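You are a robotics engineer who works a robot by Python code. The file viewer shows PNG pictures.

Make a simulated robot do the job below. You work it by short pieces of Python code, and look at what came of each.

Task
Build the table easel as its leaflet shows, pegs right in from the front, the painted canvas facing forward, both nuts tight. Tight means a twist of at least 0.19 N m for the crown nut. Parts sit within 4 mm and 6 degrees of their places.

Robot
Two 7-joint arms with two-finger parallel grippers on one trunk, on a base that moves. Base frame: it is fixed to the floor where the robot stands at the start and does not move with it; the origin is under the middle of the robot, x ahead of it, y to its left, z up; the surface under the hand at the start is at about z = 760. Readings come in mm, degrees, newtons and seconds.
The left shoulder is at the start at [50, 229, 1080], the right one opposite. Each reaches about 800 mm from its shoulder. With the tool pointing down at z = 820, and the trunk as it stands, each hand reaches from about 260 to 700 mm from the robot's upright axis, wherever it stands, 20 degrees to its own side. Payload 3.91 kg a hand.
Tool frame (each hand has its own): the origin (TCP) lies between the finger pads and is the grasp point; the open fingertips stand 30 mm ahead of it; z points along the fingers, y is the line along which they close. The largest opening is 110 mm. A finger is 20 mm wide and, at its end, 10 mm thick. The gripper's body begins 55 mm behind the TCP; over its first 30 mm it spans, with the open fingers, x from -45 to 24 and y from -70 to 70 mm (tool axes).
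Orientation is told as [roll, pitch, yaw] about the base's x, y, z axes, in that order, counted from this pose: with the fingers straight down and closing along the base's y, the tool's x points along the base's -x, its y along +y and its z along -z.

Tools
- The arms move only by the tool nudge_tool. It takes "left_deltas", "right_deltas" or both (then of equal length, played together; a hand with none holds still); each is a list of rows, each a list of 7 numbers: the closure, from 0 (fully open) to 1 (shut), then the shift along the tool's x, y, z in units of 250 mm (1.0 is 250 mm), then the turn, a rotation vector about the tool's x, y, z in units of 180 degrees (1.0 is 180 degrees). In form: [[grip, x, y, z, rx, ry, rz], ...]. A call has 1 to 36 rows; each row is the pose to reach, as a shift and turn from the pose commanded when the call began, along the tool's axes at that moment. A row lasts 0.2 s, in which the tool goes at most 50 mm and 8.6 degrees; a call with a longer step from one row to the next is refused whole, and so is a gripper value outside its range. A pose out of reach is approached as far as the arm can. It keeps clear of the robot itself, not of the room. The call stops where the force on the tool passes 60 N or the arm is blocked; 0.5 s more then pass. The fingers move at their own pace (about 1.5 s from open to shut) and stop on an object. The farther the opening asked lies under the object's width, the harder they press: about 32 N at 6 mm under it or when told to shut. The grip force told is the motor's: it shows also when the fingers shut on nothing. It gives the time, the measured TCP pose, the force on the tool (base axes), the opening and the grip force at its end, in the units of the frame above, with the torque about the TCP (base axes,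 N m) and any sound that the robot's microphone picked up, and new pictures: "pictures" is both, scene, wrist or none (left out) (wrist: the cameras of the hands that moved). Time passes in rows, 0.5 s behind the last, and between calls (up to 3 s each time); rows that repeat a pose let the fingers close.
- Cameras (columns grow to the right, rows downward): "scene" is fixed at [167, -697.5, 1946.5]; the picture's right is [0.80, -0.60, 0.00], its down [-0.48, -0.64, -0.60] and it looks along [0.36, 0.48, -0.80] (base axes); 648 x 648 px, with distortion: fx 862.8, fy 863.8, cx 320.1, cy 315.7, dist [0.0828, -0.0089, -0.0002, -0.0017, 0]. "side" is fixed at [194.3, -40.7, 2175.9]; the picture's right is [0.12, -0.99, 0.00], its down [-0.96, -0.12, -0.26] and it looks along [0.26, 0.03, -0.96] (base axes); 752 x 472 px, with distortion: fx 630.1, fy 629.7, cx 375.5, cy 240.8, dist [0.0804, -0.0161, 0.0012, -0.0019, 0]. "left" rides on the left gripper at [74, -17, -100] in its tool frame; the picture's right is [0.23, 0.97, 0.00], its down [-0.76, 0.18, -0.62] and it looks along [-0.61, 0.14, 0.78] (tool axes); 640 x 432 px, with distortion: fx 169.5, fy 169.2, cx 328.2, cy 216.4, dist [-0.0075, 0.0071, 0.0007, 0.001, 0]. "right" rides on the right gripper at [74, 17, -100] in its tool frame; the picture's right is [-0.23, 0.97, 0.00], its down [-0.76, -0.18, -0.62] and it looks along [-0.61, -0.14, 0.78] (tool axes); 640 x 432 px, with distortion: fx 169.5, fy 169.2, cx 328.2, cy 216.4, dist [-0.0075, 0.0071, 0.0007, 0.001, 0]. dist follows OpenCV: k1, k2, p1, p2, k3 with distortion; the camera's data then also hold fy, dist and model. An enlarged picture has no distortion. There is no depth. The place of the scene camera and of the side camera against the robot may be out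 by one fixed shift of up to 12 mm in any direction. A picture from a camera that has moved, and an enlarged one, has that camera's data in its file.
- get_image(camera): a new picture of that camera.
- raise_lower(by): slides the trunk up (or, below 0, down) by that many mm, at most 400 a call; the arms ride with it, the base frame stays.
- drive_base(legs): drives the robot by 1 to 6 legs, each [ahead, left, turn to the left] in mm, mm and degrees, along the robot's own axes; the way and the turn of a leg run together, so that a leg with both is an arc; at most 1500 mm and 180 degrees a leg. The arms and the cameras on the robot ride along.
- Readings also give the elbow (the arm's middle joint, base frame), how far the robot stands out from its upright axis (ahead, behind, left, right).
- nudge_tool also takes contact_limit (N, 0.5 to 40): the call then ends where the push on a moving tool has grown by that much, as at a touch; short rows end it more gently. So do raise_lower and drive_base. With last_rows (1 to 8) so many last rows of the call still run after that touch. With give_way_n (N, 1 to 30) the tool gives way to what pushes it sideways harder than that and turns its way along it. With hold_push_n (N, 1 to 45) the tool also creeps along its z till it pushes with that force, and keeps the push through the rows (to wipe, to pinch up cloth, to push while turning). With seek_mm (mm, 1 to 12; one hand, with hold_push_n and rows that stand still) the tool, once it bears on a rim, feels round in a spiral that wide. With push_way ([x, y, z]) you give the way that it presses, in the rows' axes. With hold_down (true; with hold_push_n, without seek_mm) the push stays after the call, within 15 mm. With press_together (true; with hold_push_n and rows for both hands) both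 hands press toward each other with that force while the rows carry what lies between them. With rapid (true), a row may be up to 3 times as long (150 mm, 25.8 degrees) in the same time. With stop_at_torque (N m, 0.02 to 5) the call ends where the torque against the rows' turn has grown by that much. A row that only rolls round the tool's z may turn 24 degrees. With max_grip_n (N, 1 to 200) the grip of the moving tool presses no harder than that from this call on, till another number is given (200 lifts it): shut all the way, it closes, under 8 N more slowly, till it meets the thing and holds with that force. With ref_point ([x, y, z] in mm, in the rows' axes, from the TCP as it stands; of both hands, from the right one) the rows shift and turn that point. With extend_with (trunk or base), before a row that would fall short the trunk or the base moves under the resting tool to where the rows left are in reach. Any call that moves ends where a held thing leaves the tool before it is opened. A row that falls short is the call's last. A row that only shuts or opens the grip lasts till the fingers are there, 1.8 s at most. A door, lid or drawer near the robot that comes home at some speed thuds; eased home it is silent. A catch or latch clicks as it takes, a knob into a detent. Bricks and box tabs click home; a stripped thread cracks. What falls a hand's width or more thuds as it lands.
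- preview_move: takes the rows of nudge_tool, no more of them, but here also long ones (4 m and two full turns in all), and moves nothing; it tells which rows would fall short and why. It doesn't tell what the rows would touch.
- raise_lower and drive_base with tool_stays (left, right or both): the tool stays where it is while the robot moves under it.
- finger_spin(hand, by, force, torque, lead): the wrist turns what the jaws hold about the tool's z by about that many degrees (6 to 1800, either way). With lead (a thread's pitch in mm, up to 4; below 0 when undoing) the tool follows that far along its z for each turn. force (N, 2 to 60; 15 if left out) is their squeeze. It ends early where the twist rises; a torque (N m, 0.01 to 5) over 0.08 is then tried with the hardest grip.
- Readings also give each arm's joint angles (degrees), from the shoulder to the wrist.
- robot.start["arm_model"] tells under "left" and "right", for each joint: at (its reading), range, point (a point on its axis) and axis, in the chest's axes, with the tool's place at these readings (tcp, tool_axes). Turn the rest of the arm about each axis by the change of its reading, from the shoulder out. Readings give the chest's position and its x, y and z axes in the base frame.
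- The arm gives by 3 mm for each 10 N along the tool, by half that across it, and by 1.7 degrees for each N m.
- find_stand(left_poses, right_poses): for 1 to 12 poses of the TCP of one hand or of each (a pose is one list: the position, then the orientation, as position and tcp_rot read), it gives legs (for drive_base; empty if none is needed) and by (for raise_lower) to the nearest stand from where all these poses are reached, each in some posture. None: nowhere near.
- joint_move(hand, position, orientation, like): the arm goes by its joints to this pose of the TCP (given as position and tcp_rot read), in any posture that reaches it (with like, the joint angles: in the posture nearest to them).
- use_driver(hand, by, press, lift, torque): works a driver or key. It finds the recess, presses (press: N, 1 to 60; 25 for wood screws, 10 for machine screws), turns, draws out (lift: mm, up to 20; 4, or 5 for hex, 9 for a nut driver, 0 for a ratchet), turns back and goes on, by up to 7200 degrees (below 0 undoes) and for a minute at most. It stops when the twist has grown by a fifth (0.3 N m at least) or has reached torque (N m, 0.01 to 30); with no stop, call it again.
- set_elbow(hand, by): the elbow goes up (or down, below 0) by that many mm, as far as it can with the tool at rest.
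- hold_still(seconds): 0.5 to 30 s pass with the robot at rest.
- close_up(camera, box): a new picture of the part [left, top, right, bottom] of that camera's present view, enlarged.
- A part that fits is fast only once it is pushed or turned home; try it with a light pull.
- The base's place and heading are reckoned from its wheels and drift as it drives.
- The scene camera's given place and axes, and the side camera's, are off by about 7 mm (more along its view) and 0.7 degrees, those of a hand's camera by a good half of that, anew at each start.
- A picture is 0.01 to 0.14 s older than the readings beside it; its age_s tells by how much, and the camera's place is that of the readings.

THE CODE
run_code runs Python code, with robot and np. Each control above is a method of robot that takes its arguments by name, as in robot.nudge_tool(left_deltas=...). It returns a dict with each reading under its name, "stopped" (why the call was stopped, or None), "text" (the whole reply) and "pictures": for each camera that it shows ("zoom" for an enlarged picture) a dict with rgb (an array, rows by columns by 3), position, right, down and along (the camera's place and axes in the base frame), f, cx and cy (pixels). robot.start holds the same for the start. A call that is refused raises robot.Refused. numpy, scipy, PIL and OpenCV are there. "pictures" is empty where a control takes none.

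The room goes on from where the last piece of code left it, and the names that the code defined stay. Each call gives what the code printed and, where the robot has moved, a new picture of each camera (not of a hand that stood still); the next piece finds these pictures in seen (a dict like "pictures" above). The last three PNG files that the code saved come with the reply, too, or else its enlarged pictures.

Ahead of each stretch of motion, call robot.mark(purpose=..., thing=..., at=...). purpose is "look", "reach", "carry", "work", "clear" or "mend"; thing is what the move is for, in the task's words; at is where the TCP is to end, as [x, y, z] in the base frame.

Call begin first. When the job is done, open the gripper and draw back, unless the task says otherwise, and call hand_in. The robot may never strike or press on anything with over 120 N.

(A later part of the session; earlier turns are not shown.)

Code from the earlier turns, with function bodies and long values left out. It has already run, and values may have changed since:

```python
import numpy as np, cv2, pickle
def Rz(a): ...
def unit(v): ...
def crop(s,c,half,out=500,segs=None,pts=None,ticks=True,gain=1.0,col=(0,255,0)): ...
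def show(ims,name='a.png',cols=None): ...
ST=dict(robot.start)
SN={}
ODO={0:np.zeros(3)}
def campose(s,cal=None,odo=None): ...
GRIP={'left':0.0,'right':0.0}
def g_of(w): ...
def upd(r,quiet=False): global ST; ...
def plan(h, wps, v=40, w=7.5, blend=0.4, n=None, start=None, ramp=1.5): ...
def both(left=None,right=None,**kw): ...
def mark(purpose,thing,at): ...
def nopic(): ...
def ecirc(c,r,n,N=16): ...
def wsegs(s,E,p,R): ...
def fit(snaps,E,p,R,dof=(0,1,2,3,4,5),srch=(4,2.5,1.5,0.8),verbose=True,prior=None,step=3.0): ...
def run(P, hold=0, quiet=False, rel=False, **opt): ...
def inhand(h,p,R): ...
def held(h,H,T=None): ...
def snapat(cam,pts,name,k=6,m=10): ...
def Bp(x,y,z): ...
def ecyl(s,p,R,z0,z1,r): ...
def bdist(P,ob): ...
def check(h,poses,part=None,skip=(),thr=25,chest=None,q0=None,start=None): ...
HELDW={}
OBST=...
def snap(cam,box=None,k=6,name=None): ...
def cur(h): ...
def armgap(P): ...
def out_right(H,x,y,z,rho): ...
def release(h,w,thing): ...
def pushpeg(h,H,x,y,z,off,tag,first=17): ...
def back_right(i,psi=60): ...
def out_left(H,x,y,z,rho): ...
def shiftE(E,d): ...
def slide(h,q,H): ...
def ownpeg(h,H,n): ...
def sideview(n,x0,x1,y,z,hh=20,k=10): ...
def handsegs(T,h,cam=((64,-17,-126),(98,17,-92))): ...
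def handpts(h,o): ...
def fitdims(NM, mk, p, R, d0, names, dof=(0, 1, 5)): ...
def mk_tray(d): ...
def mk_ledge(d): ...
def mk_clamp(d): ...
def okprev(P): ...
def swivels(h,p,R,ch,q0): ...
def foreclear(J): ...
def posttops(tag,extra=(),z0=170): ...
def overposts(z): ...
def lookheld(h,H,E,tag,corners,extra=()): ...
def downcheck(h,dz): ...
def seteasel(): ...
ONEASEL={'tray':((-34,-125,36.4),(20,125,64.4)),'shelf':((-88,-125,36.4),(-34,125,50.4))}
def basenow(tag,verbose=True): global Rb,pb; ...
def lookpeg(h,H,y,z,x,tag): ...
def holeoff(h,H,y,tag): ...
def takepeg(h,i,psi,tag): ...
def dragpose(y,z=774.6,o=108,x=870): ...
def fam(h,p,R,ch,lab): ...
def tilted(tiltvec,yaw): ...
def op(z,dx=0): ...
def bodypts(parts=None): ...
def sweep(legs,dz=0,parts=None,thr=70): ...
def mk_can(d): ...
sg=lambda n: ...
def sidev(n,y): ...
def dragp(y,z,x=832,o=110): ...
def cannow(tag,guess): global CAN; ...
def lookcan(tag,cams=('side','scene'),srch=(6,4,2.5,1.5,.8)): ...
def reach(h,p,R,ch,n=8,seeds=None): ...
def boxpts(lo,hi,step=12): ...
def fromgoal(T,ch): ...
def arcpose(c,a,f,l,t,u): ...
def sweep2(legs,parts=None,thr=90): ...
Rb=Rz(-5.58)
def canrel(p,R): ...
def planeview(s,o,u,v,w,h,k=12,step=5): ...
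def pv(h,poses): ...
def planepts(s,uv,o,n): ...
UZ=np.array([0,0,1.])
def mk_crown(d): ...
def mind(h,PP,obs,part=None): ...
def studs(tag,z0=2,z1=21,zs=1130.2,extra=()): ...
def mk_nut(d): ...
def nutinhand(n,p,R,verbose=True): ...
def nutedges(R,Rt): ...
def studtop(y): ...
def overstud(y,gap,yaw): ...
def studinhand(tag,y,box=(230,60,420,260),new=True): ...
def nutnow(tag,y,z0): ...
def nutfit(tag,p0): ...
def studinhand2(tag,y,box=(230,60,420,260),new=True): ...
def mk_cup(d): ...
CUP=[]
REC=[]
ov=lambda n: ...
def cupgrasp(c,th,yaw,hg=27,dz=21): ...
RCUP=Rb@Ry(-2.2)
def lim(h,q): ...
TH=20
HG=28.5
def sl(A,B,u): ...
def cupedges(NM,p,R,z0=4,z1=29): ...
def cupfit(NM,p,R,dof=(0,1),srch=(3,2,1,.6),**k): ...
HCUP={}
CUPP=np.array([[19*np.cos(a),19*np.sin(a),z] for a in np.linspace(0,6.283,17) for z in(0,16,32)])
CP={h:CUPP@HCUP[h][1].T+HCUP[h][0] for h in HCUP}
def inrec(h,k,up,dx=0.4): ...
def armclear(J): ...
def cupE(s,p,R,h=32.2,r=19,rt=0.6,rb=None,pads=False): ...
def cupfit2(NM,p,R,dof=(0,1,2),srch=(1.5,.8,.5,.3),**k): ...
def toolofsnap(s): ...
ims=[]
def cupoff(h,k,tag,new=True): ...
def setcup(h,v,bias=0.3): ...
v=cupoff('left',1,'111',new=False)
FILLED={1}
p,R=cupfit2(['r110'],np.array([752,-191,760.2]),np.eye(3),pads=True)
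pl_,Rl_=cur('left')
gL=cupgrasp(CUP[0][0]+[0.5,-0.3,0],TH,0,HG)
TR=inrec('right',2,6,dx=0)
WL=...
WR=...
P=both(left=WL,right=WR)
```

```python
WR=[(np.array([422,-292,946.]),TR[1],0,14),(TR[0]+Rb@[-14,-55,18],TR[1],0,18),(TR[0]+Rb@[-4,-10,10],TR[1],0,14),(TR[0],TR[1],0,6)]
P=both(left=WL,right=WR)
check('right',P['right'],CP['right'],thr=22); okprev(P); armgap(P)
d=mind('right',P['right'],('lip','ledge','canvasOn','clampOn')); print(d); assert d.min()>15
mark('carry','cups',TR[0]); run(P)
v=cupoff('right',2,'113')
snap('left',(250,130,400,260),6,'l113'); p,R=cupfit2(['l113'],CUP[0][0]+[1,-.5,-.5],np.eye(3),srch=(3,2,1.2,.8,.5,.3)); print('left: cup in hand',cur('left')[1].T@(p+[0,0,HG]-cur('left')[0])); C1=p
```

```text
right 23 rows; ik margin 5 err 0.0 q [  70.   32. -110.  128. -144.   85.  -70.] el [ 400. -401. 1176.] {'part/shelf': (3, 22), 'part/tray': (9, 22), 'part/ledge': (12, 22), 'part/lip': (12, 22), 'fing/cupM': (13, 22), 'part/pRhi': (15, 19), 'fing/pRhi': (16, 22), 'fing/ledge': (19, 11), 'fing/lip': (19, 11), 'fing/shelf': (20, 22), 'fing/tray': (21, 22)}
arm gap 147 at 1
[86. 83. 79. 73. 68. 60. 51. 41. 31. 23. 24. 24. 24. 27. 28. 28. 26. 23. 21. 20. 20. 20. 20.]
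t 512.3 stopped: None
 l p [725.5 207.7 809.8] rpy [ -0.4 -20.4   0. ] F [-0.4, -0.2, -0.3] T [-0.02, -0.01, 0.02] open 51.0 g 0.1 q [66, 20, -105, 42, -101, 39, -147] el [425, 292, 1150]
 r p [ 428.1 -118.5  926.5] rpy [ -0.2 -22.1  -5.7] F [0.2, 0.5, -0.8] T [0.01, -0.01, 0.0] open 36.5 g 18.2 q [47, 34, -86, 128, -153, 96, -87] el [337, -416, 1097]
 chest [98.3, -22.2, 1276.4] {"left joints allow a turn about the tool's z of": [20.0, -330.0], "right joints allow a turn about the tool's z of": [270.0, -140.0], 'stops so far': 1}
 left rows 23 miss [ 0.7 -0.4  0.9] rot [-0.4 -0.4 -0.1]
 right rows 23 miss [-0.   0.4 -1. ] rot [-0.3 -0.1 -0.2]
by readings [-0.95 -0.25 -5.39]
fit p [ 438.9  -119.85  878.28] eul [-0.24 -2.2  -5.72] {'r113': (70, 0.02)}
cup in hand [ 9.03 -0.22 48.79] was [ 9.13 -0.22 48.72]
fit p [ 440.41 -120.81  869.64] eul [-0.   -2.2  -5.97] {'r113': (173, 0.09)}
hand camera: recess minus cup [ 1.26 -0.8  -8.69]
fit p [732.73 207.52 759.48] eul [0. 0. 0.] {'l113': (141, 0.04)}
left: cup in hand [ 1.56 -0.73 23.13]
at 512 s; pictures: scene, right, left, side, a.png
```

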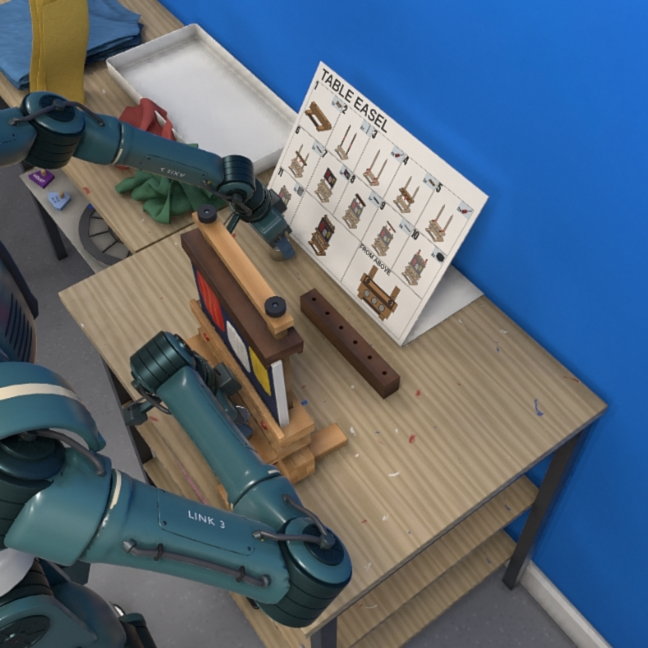

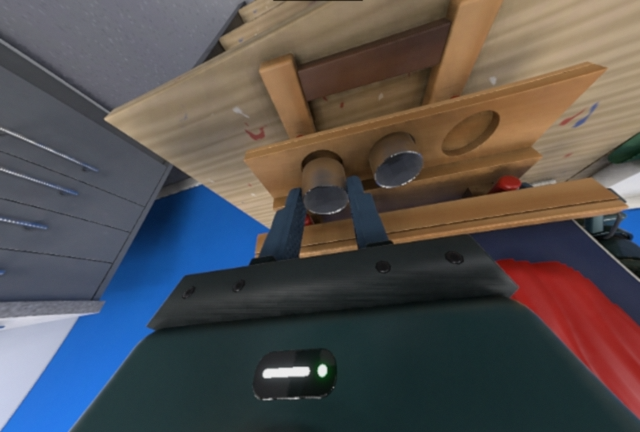

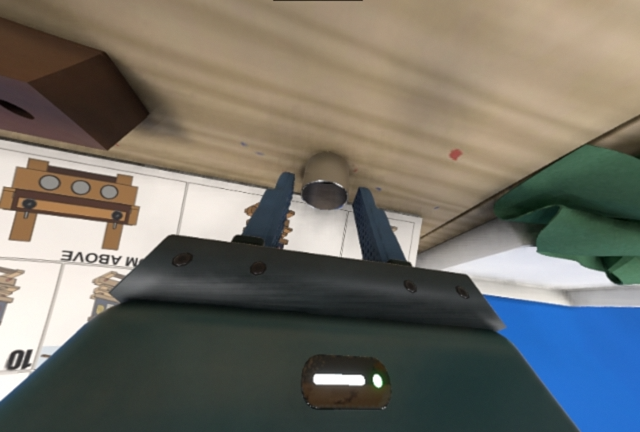

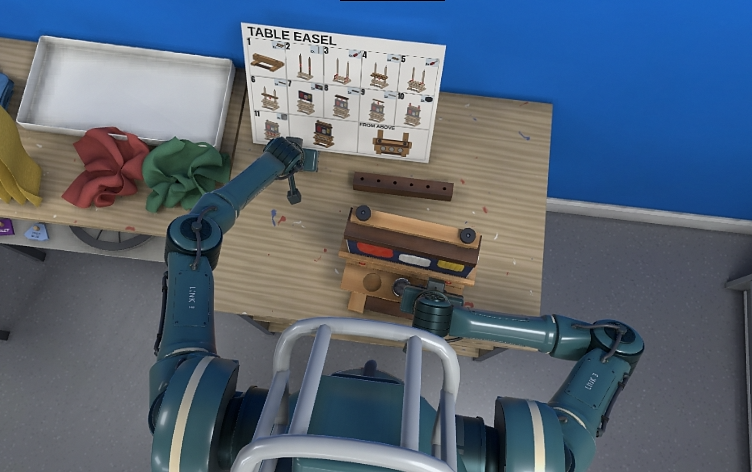

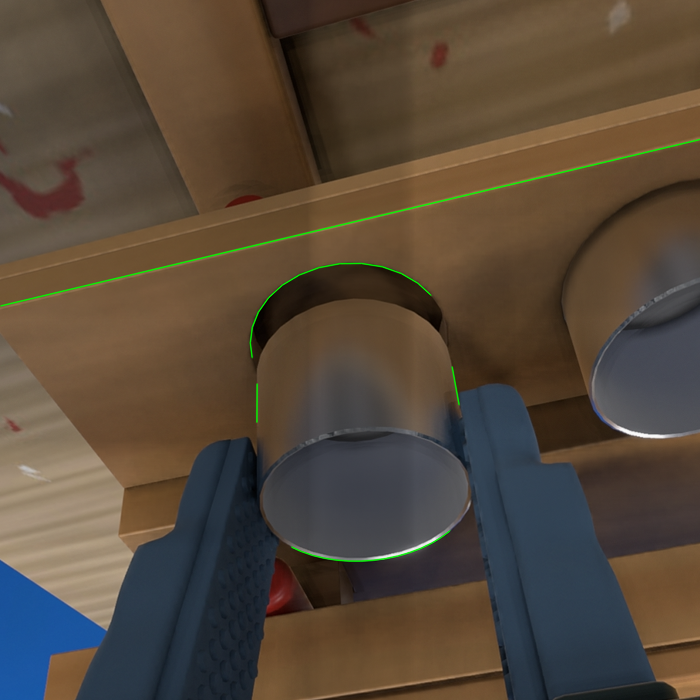

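```python
def cupoff(h,k,tag,box=(200,60,530,260),new=True):
    n=h[0]+tag
    if new: snap(h,box,6,n)
    s=SN[n]; pc,Rc=held(h,HCUP[h]); print('by readings',RCUP.T@(REC[k]-pc))
    pc,Rc=cupfit2([n],pc,Rc,pads=True,srch=(2,1.2,.8,.5,.3)); print('cup in hand',inhand(h,pc,Rc)[0],'was',HCUP[h][0])
    E=[]
    for j in range(3):
        c=RCUP.T@(REC[j]-REC[k]); 
        if j in FILLED: continue
        E+=[e for e in ecirc(c,20,UZ,32) if j!=k or e[0][0]<-6]
    y0=(RCUP.T@(REC[1]-REC[k]))[1]
    E+=[(np.array([-27.4,y0-120,0]),np.array([-27.4,y0+120,0]),UZ,UZ)]+[(np.array([-26,y0+sg*124.8,0]),np.array([10,y0+sg*124.8,0]),UZ,UZ) for sg in(1,-1)]
    p,R=fit([n],E,REC[k],RCUP,dof=(0,1,2,5),srch=(3,2,1.2,.7),step=1,prior=[5,5,2,1,1,.3]); v=RCUP.T@(p-pc); print('hand camera: recess minus cup',v)
    show([crop(s,REC[1],135,1100,wsegs(s,E,p,R)+wsegs(s,cupE(s,pc,Rc,pads=True),pc,Rc),ticks=False)],'a.png')
    return v
v=cupoff('right',2,'114',box=(220,40,630,260))
```

```text
by readings [-0.95 -0.25 -5.39]
fit p [ 438.83 -119.84  878.32] eul [-0.24 -2.2  -5.72] {'r114': (70, 0.01)}
cup in hand [ 9.08 -0.22 48.72] was [ 9.13 -0.22 48.72]
fit p [ 438.79 -120.31  871.77] eul [-0.   -2.2  -5.69] {'r114': (447, 0.05)}
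hand camera: recess minus cup [-0.25 -0.47 -6.55]
at 512 s; pictures: a.png
```

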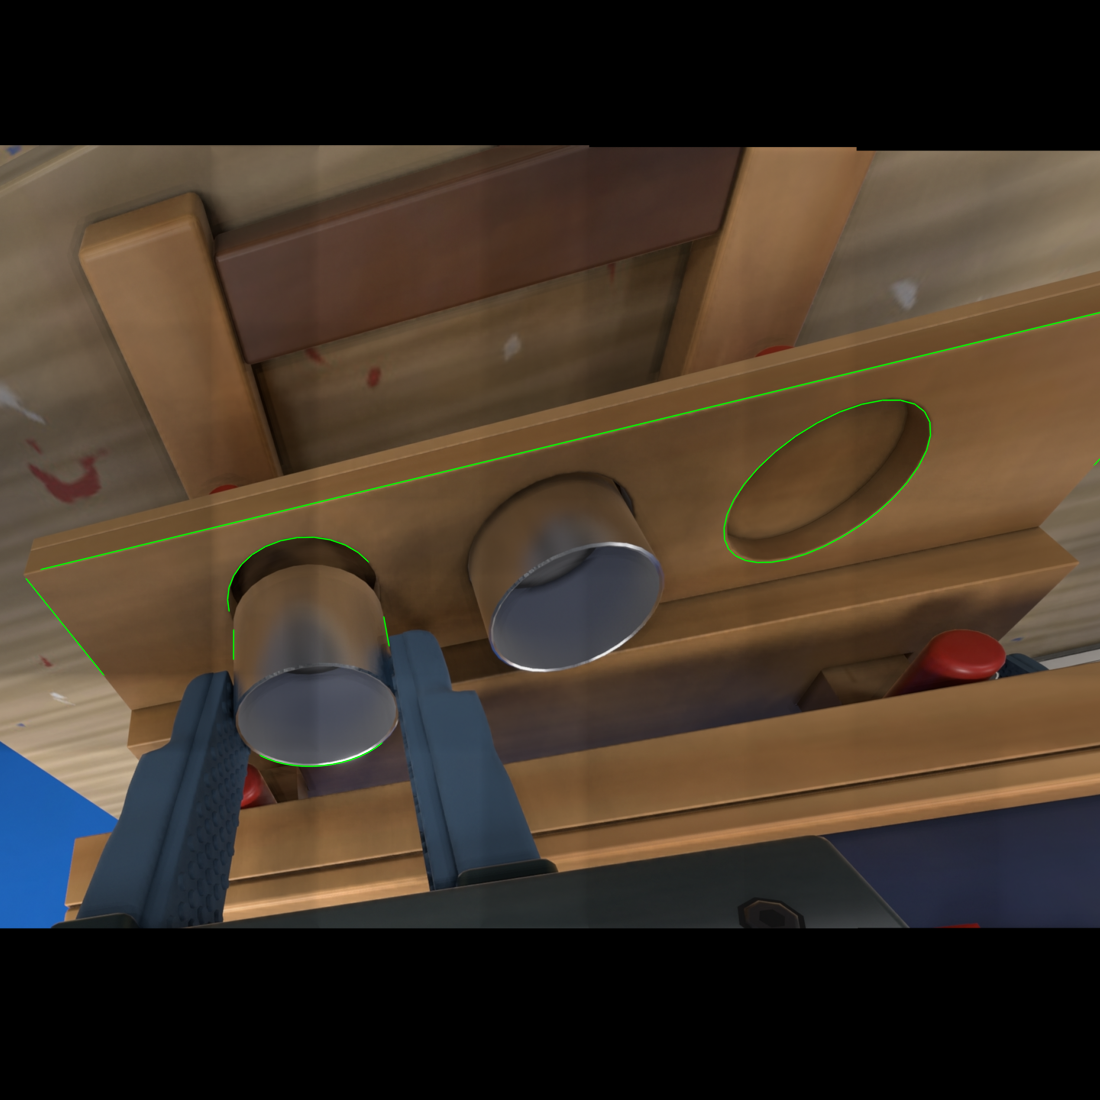

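```python
setcup('right',v,bias=0.4)
v2=cupoff('right',2,'115',box=(220,40,630,260))
```

```text
t 514.5 stopped: stopped in row 9 (right hand): the force on the tool changed by as much as was asked; the commanded pose now lies on the row's line, as far along as the tool got
 l p [725.5 207.9 809.9] rpy [ -0.3 -20.4   0. ] F [-0.4, -0.3, -0.4] T [0.03, -0.03, -0.01] open 51.0 g 0.1 q [66, 20, -105, 42, -101, 39, -147] el [425, 292, 1150]
 r p [ 429.5 -118.8  916.6] rpy [ -0.2 -22.1  -5.7] F [-0.4, -0.1, 0.1] T [0.02, 0.0, 0.04] open 36.5 g 17.2 q [46, 34, -87, 126, -154, 94, -87] el [333, -416, 1092]
 chest [98.2, -22.2, 1276.4] {"right joints allow a turn about the tool's z of": [270.0, -140.0], 'stops so far': 1, 'stopped in row 9 (right hand)': "the force on the tool changed by as much as was asked; the commanded pose now lies on the row's line, as far along as the tool got"}
 right rows 13 miss [-0.4  0.2  8.2] rot [-0.  -0.1 -0. ]
went down [  0.4  -0.3 -10.3]
by readings [-0.29 -0.5   4.26]
fit p [ 438.61 -119.59  868.62] eul [-0.22 -2.23 -5.72] {'r115': (70, 0.01)}
cup in hand [ 9.05 -0.24 48.77] was [ 9.13 -0.22 48.72]
fit p [ 438.36 -120.15  872.1 ] eul [-0.   -2.2  -5.54] {'r115': (447, 0.1)}
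hand camera: recess minus cup [-0.06 -0.58  3.49]
at 515 s; pictures: scene, right, side, a.png
```

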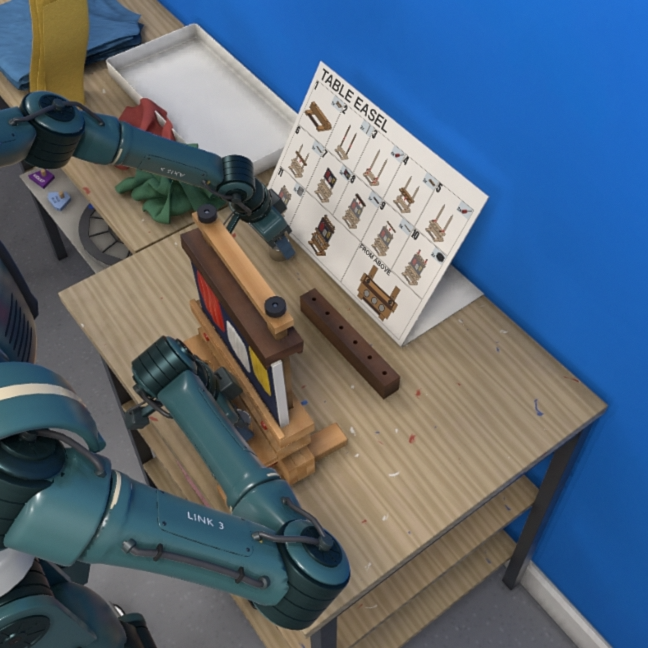

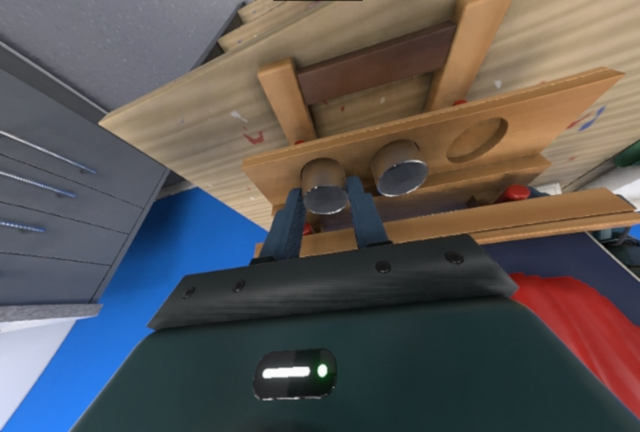

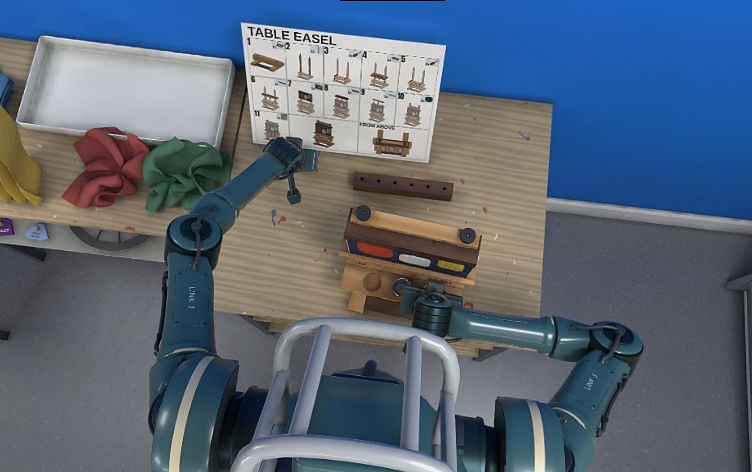

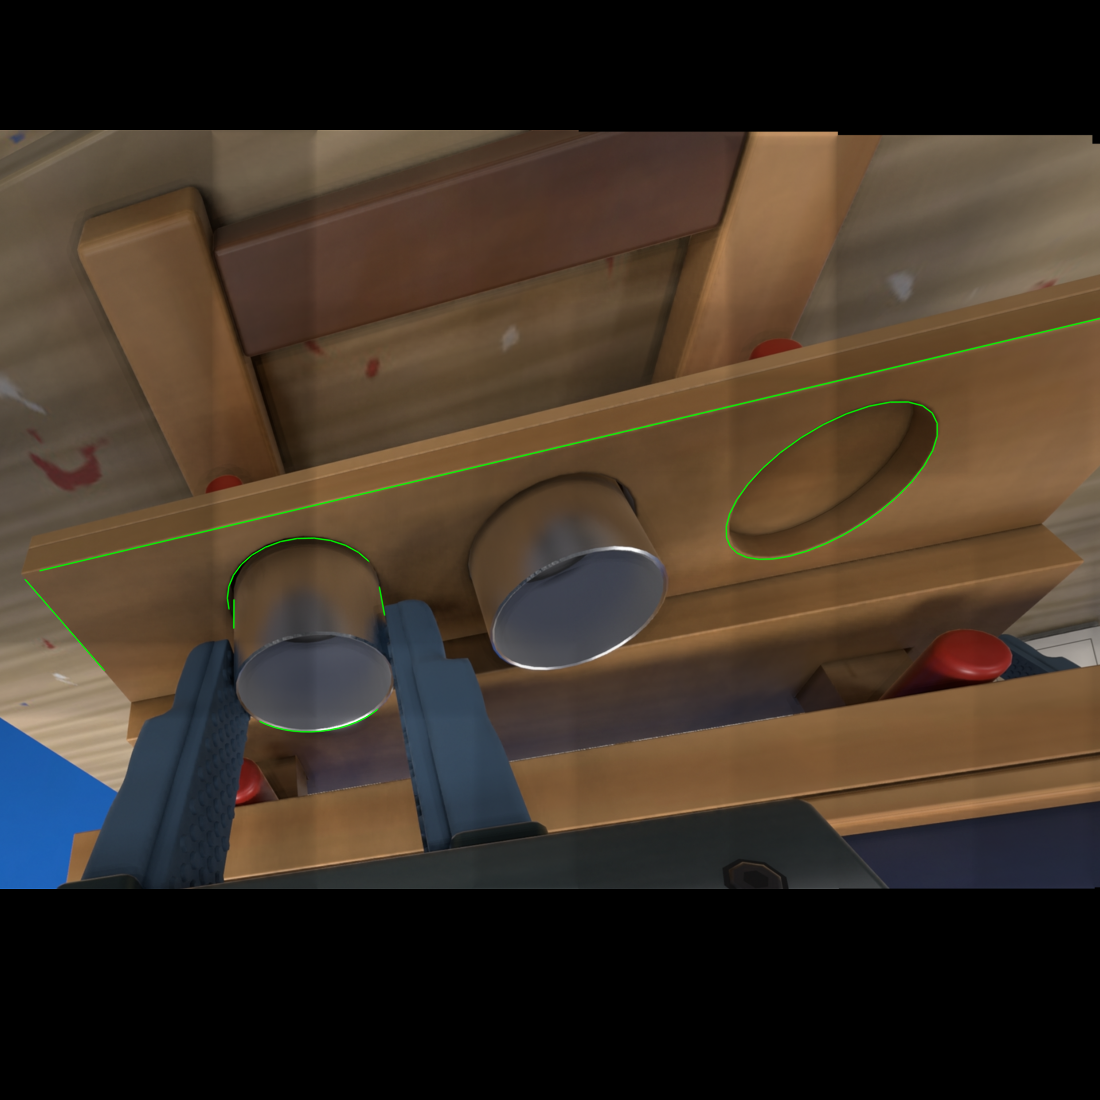

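```python
pm,Rm=cupfit2(['r115'],REC[1]+[-0.5,0,-10],RCUP,srch=(3,2,1.2,.8,.5,.3)); print('middle cup against its recess',RCUP.T@(pm-(np.array([438.36,-120.15,872.1])+REC[1]-REC[2])))
p_,R_=cur('right'); lat=RCUP@[0.1,-0.5,0]; ax=RCUP[:,2]
PP=plan('right',[(p_+lat-ax*1.5,R_,0,1.5),(p_+lat-ax*7.5,R_,0,1.2)],w=2,blend=0.1)
mark('carry','cups',p_+lat-ax*6); run({'right':PP},rel=True,contact_limit=3.5)
v2=cupoff('right',2,'116',box=(220,40,630,260))
```

```text
fit p [443.64 -58.97 863.49] eul [ 0.   -2.2  -5.58] {'r115': (142, 0.02)}
middle cup against its recess [-1.04 -0.58 -8.64]
t 515.9 stopped: stopped in row 4 (right hand): the force on the tool changed by as much as was asked; the commanded pose now lies on the row's line, as far along as the tool got
 l p [725.4 207.8 810. ] rpy [ -0.3 -20.4   0. ] F [0.1, 0.6, 0.5] T [0.0, 0.02, 0.04] open 51.0 g 0.1 q [66, 20, -105, 42, -101, 39, -147] el [425, 292, 1150]
 r p [ 429.8 -119.9  917.7] rpy [ -0.3 -21.8  -5.7] F [-0.5, 0.9, -0.9] T [-0.01, 0.04, 0.03] open 36.5 g 17.8 q [46, 35, -87, 126, -154, 94, -87] el [333, -416, 1092]
 chest [98.2, -22.3, 1276.4] {"right joints allow a turn about the tool's z of": [270.0, -130.0], 'stops so far': 1, 'stopped in row 4 (right hand)': "the force on the tool changed by as much as was asked; the commanded pose now lies on the row's line, as far along as the tool got"}
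 right rows 8 miss [ 0.6 -1.1  8. ] rot [-0.1  0.2 -0. ]
by readings [-1.1   0.96  4.96]
fit p [ 439.35 -121.08  868.02] eul [-0.32 -1.97 -5.7 ] {'r116': (70, 0.03)}
cup in hand [ 8.98 -0.19 48.72] was [ 9.13 -0.22 48.72]
fit p [ 439.3  -121.08  871.87] eul [ 0.   -2.2  -5.49] {'r116': (446, 0.08)}
hand camera: recess minus cup [ 0.1  -0.01  3.84]
at 516 s; pictures: scene, side, a.png
```

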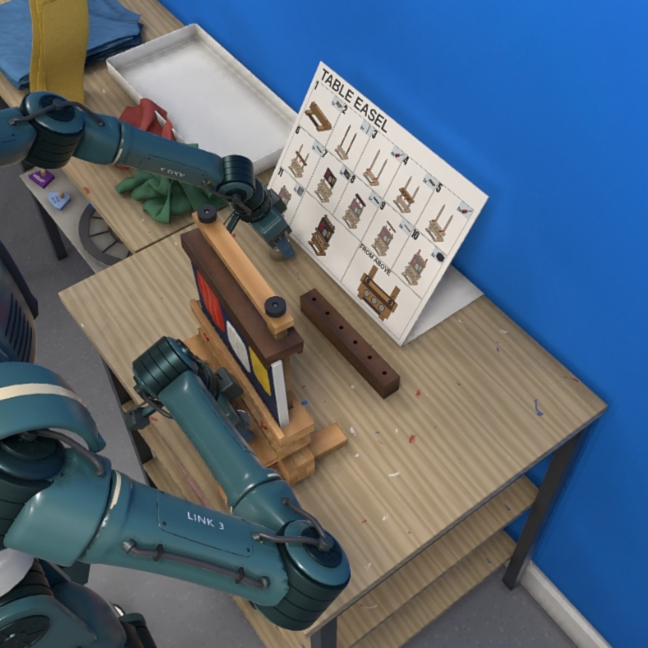

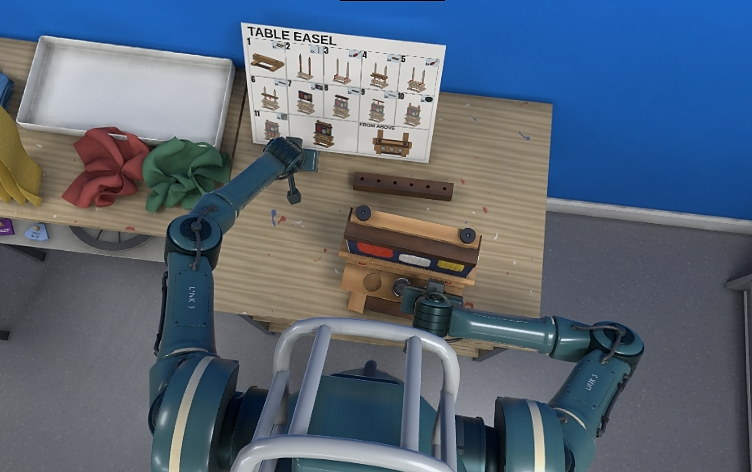

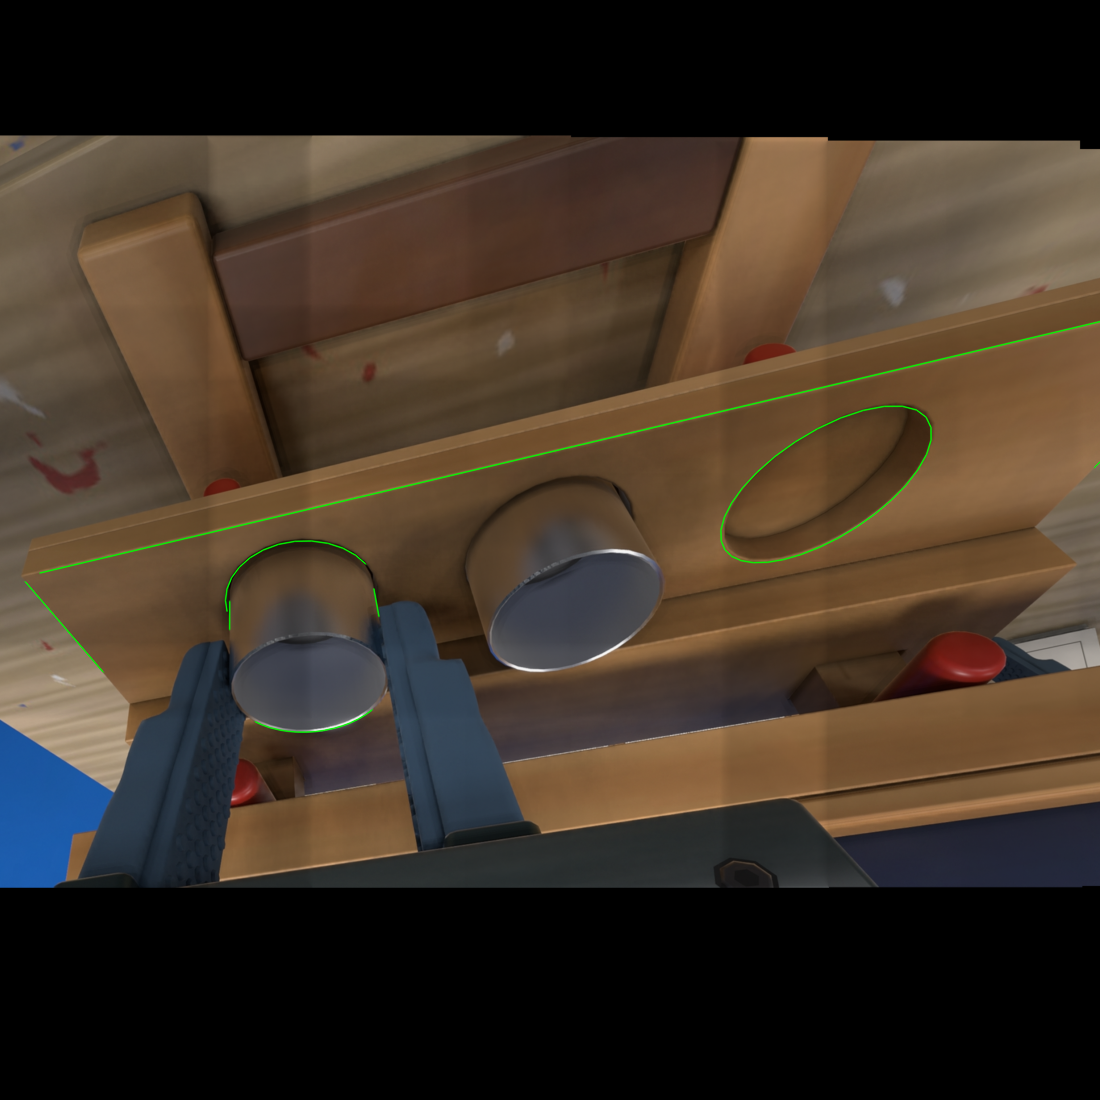

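```python
s=SN['r116']
g=lambda im:np.clip(255*(np.asarray(im)/255.)**0.7,0,255).astype(np.uint8)
o=np.array([439.3,-121.08,871.87])
show([g(planeview(s,o,RCUP[:,1],-RCUP[:,0],32,32,k=11)),g(planeview(s,o+REC[1]-REC[2],RCUP[:,1],-RCUP[:,0],32,32,k=11))],'a.png')
pts=[Bp(x,y,z) for x in(-200,-20) for y in(-150,20) for z in(40,200)]
snapat('scene',pts,'sc116'); snapat('side',pts,'sd116')
show([crop(SN['sc116'],Bp(-70,-62,80),95,700,ticks=False),crop(SN['sd116'],Bp(-70,-62,80),95,700,ticks=False)],'b.png')
tp,tR=cur('right')
for kk,vv in handpts('right',36.5).items(): print(kk,sorted((round(bdist(tp+vv@tR.T,ob).min(),1),on) for on,ob in OBST.items())[:4])
show([crop(s,Bp(-45,-85,75),45,700,ticks=False)],'c.png')
```

```text
fing [(np.float64(9.5), 'shelf'), (np.float64(13.5), 'cupM'), (np.float64(14.5), 'tray'), (np.float64(17.5), 'pRhi')]
body [(np.float64(20.1), 'canvasOn'), (np.float64(39.3), 'postR'), (np.float64(41.4), 'lip'), (np.float64(49.1), 'ledge')]
cam [(np.float64(117.7), 'canvasOn'), (np.float64(122.6), 'clampOn'), (np.float64(124.4), 'cupM'), (np.float64(132.1), 'shelf')]
at 516 s; pictures: a.png, b.png, c.png
```

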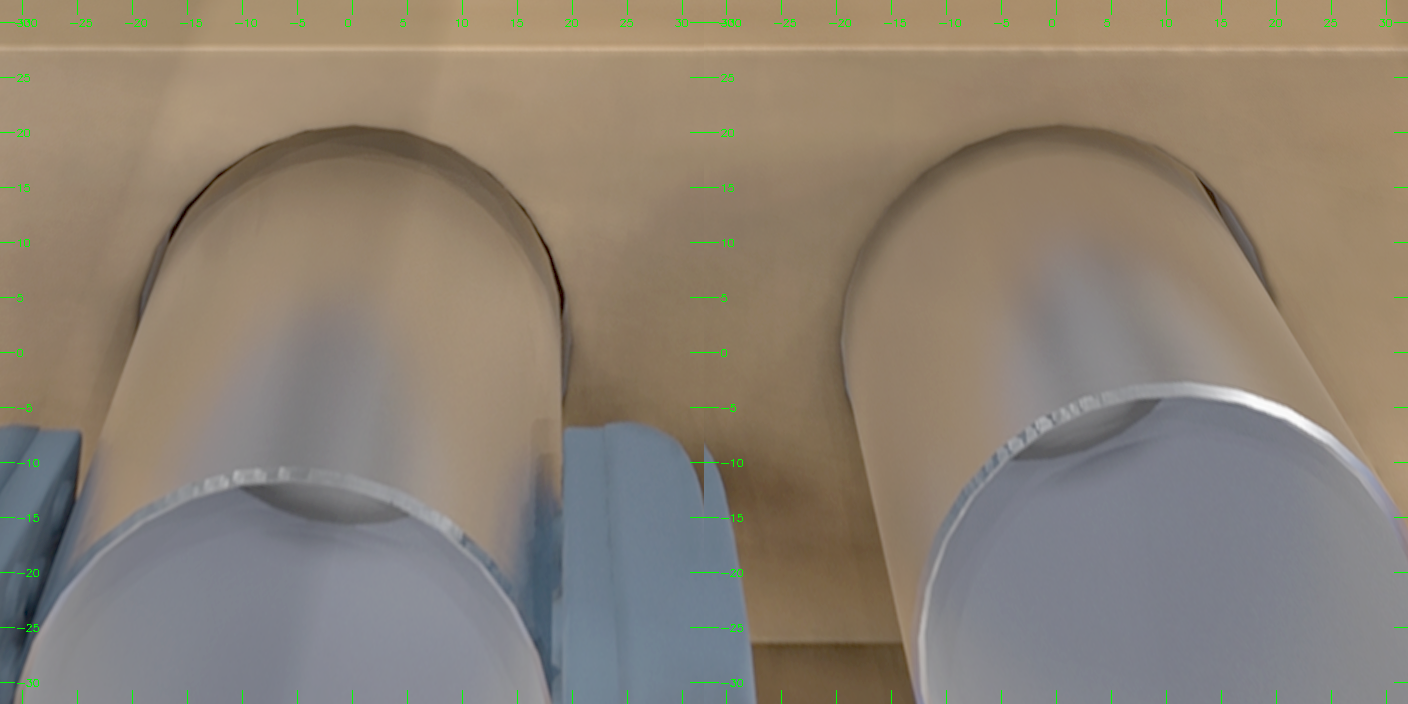

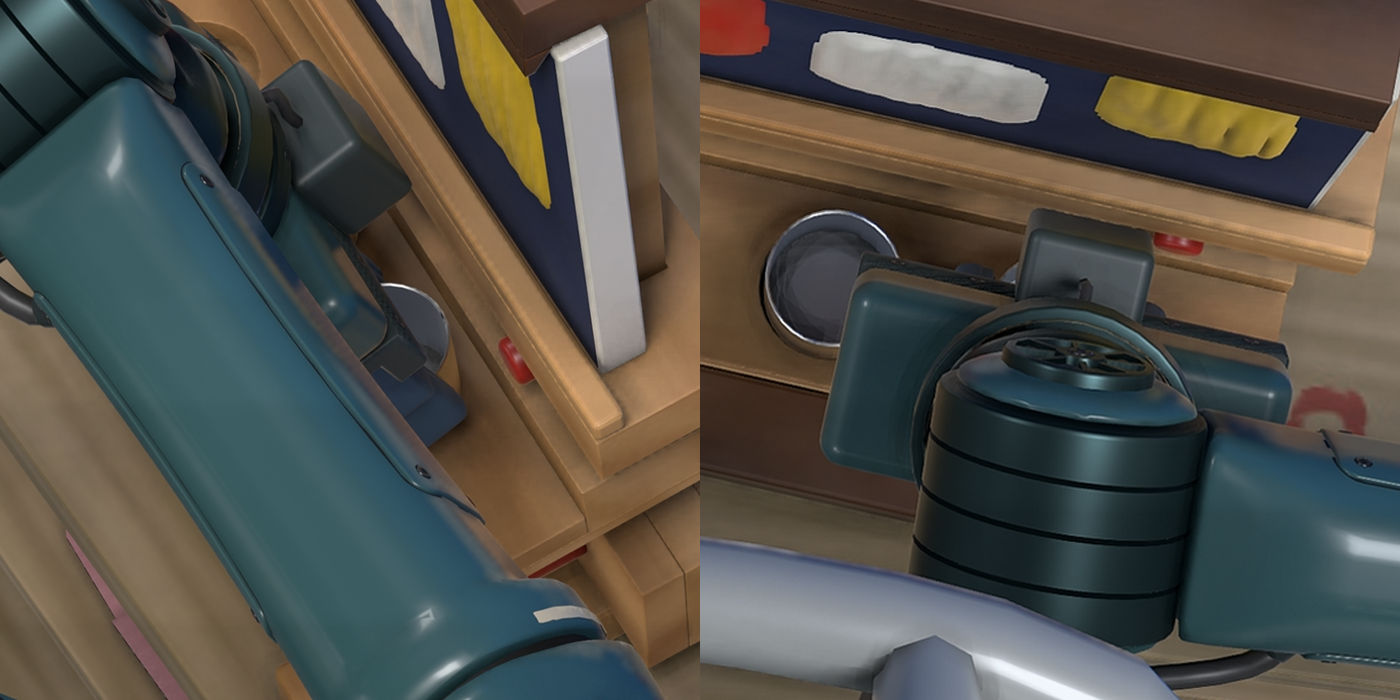

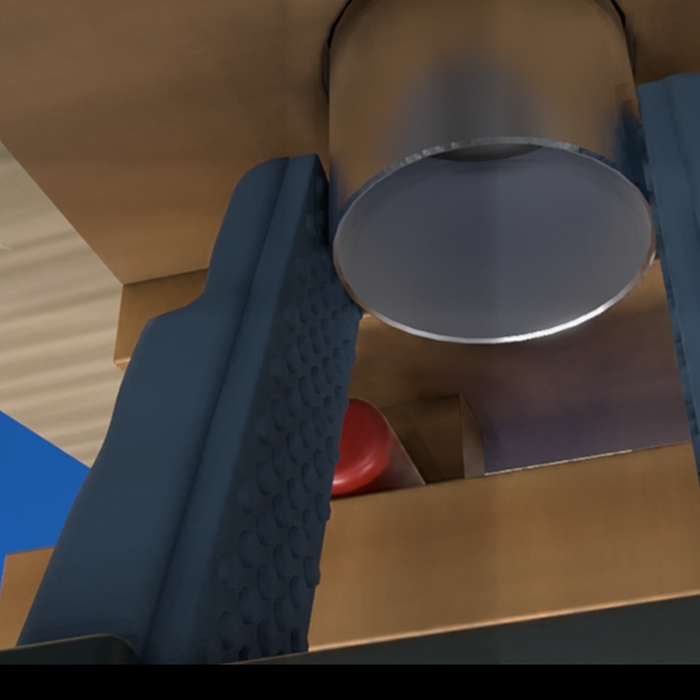

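```python
p_,R_=cur('right'); lat=RCUP@[-0.9,-0.1,0]; ax=RCUP[:,2]
PP=plan('right',[(p_+lat,R_,0,0.8),(p_+lat-ax*6.5,R_,0,1.2)],w=2,blend=0.05); print(len(PP))
mark('mend','cups',p_+lat-ax*5); run({'right':PP},rel=True,contact_limit=3.5)
v2=cupoff('right',2,'117',box=(220,40,630,260))
```

```text
9
t 518.2 stopped: stopped in row 9 (right hand): the force on the tool changed by as much as was asked; the commanded pose now lies on the row's line, as far along as the tool got
 l p [725.4 207.8 809.9] rpy [ -0.3 -20.4   0. ] F [-0.6, -0.4, 0.5] T [0.0, -0.04, 0.01] open 51.0 g 0.1 q [66, 20, -105, 42, -101, 39, -147] el [425, 292, 1150]
 r p [ 427.9 -117.8  911.6] rpy [ -0.1 -22.   -5.7] F [-1.7, 0.1, 0.7] T [-0.01, 0.01, -0.03] open 36.5 g 17.4 q [46, 35, -88, 126, -155, 94, -86] el [332, -418, 1089]
 chest [98.2, -22.2, 1276.4] {"right joints allow a turn about the tool's z of": [270.0, -130.0], 'stops so far': 1, 'stopped in row 9 (right hand)': "the force on the tool changed by as much as was asked; the commanded pose now lies on the row's line, as far along as the tool got"}
 right rows 9 miss [-1.2  1.9  1.5] rot [ 0.1 -0.2  0. ]
by readings [ 0.43 -0.22 10.01]
fit p [ 438.29 -119.82  862.02] eul [-0.18 -2.17 -5.71] {'r117': (70, 0.04)}
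cup in hand [ 9.18 -0.21 49.61] was [ 9.13 -0.22 48.72]
fit p [ 438.43 -120.13  871.53] eul [ 0.   -2.2  -5.57] {'r117': (447, 0.1)}
hand camera: recess minus cup [ 0.53 -0.3   9.5 ]
at 518 s; pictures: scene, right, side, a.png
```

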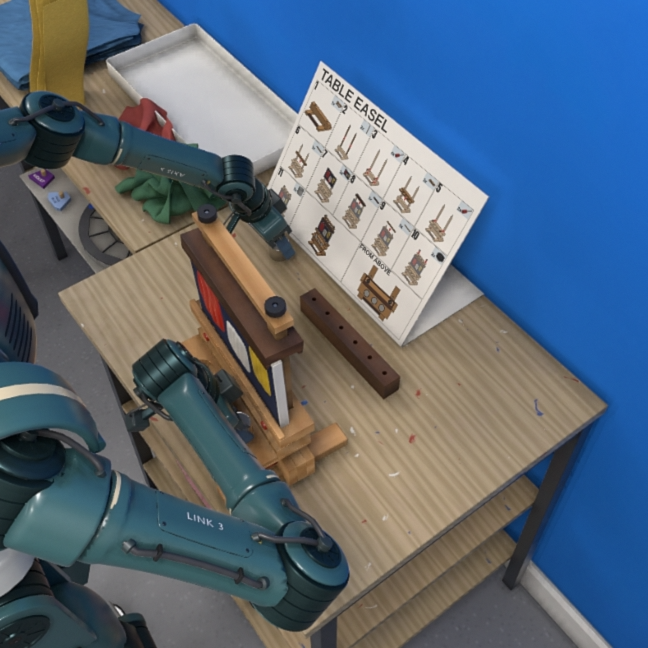

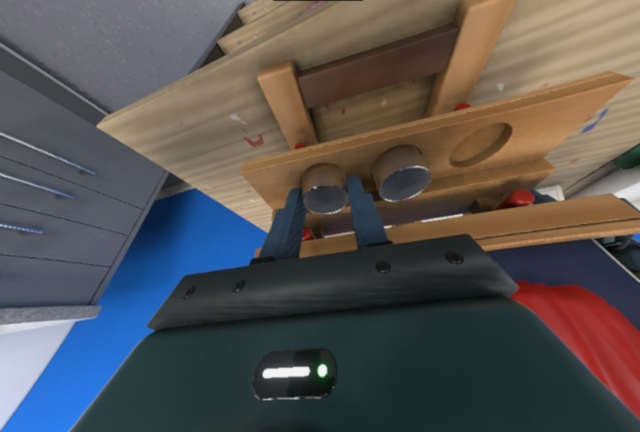

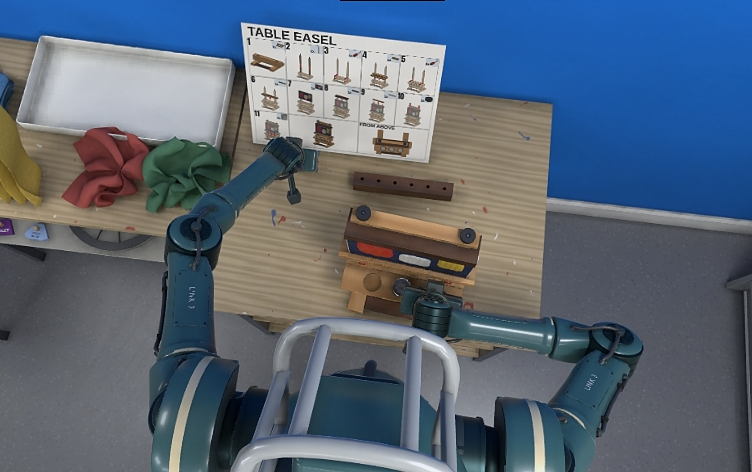

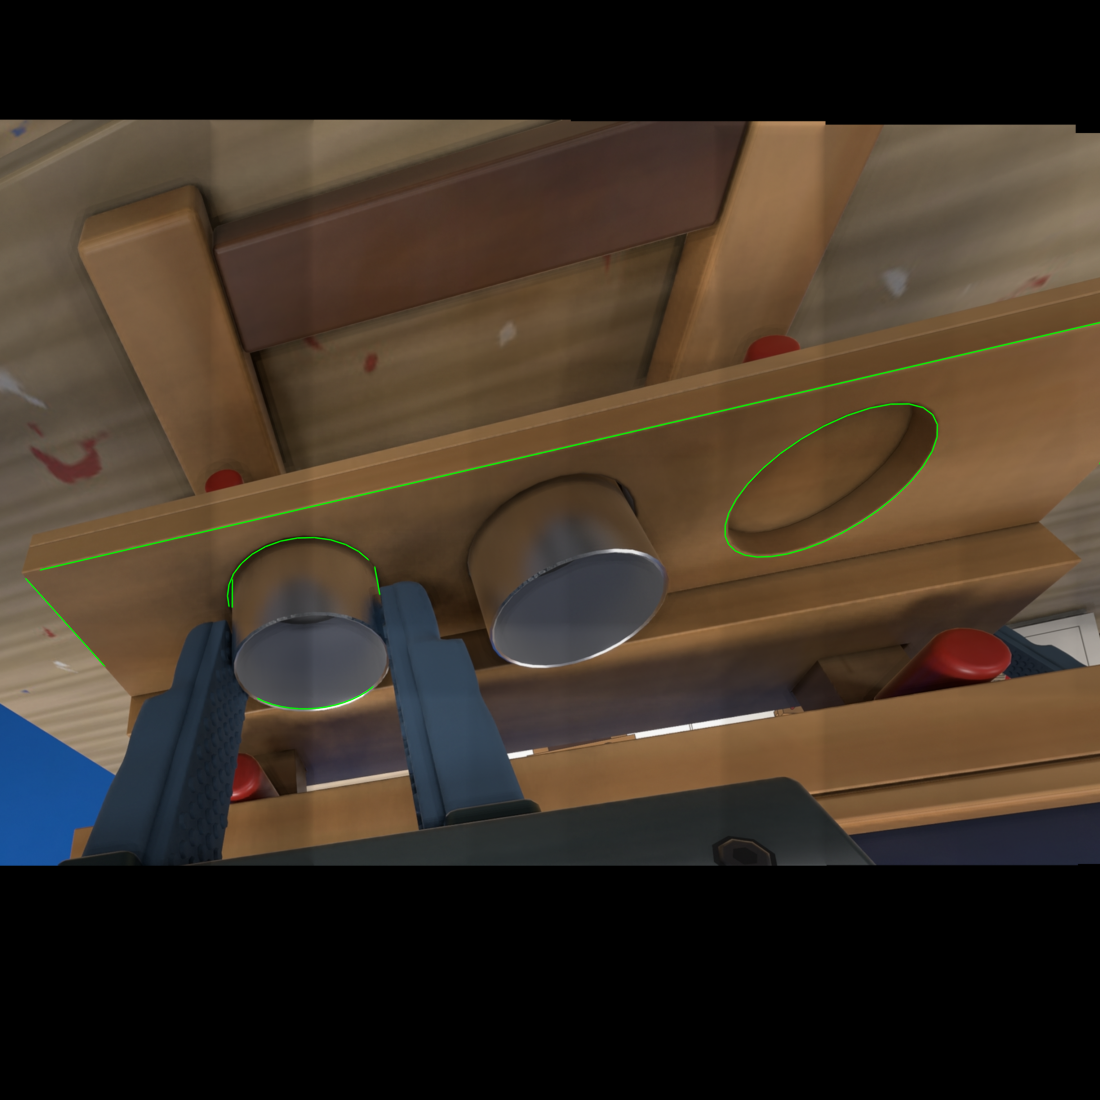

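```python
mark('clear','cups',cur('right')[0])
r=robot.nudge_tool(left_deltas=[[1,0,0,0,0,0,0]],right_deltas=[[g_of(47),0,0,0,0,0,0]]); GRIP['left']=1.0; GRIP['right']=g_of(47); upd(r,True)
HELDW['left']=ST['left_opening']; HELDW['right']=0; FILLED={1,2}
print(ST['left_opening'],ST['left_gripper_force'],ST['right_opening'],ST['left_ft_force'],ST['right_ft_force'])
ONEASEL['cupR']=((-80,-81,38),(-42,-43,71)); seteasel(); del OBST['cup1']
snap('left',(250,130,400,260),6,'l118'); p,R=cupfit2(['l118'],C1+[0,.7,0],np.eye(3),pads=True); HCUP['left']=inhand('left',p,R); print(HCUP['left'][0])
CP['left']=CUPP@HCUP['left'][1].T+HCUP['left'][0]
pl_,Rl_=cur('left'); pr,Rr=cur('right'); TL=inrec('left',0,6,dx=-0.7)
WL=[(pl_+[-6,0,55],Rl_,0,22),(np.array([610,220,940.]),Rl_,0,42),(np.array([448,190,960.]),TL[1],0,40),(TL[0]+Rb@[-16,65,22],TL[1],0,30),(TL[0]+Rb@[-4,10,10],TL[1],0,16),(TL[0],TL[1],0,7)]
WR=[(pr+[-6,0,32],Rr,47,14),(pr+Rb@[-10,-80,42],Rr,56,30),(np.array([418,-330,950.]),Rr,66,30)]
P=both(left=WL,right=WR); print({h:len(v) for h,v in P.items()})
check('left',P['left'],CP['left'],thr=22); check('right',P['right'],thr=25); okprev(P); armgap(P)
nopic()
```

```text
37.2 18.8 46.6 [-1.1, -1.0, -0.8] [-0.3, -0.2, -0.3]
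fit p [732.72 208.37 760.38] eul [0. 0. 0.] {'l118': (70, 0.01)}
[11.23  0.05 49.21]
{'left': 21, 'right': 21}
left 21 rows; ik margin 8 err 0.0 q [  73.   20. -110.  120. -140.   82.  -75.] el [ 434.  295. 1182.] {'part/table': (3, 0), 'part/shelf': (3, 20), 'part/tray': (8, 20), 'part/ledge': (11, 19), 'part/lip': (11, 19), 'fing/cupM': (13, 20), 'part/pLhi': (14, 18), 'fing/pLhi': (15, 20), 'part/leaflet': (17, 0), 'part/lfoot': (19, 0), 'fing/ledge': (19, 19), 'fing/lip': (19, 19), 'fing/tray': (21, 20), 'fing/table': (22, 0), 'fing/shelf': (22, 20)}
right 21 rows; ik margin 4 err 0.1 q [  70.   82. -108.  137. -144.   61. -103.] el [ 201. -555. 1249.] {'fing/cupR': (4, 3), 'fing/shelf': (5, 0), 'fing/cupM': (7, 0), 'fing/tray': (16, 0), 'fing/pRhi': (18, 3), 'fing/ledge': (20, 13), 'fing/lip': (20, 13), 'body/canvasOn': (22, 0)}
arm gap 209 at 15
at 519 s; pictures: scene, right, left, side, z.png
```

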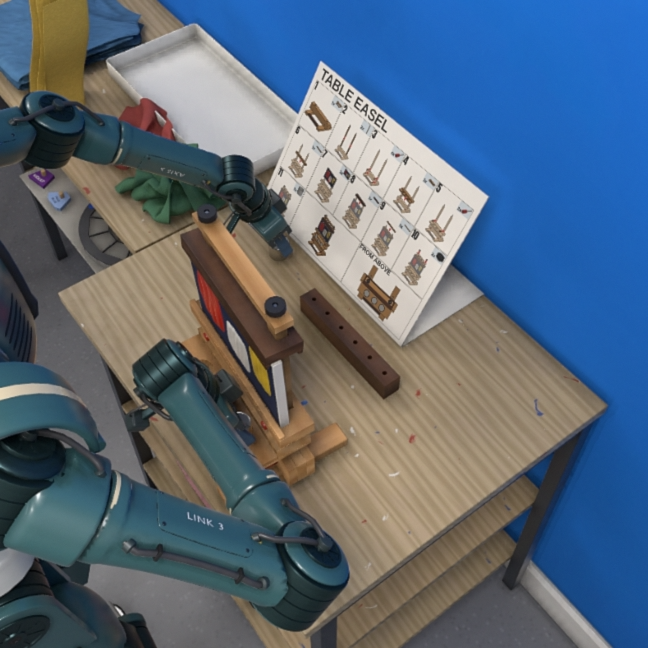

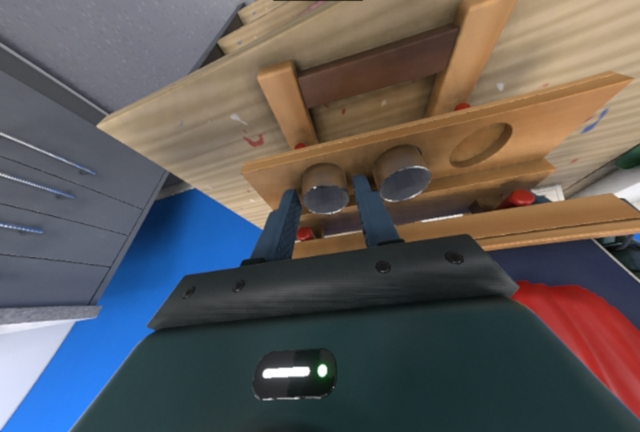

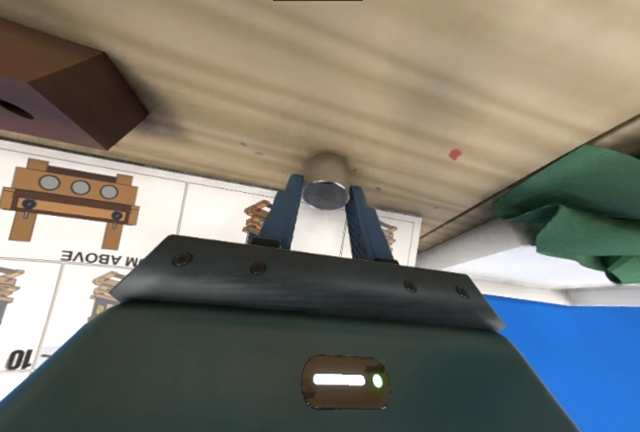

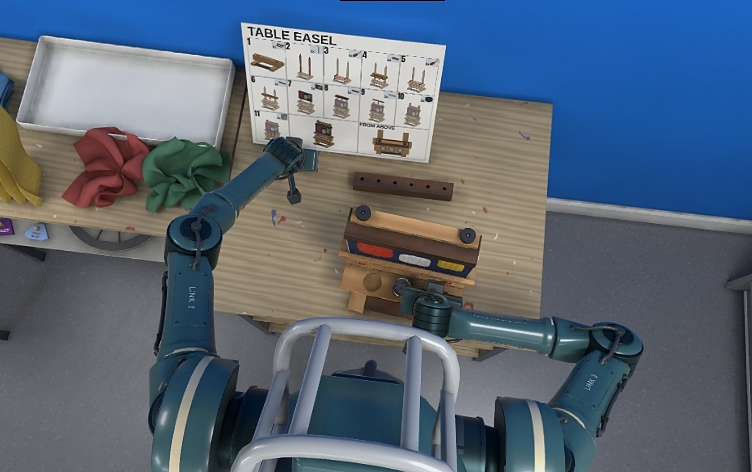

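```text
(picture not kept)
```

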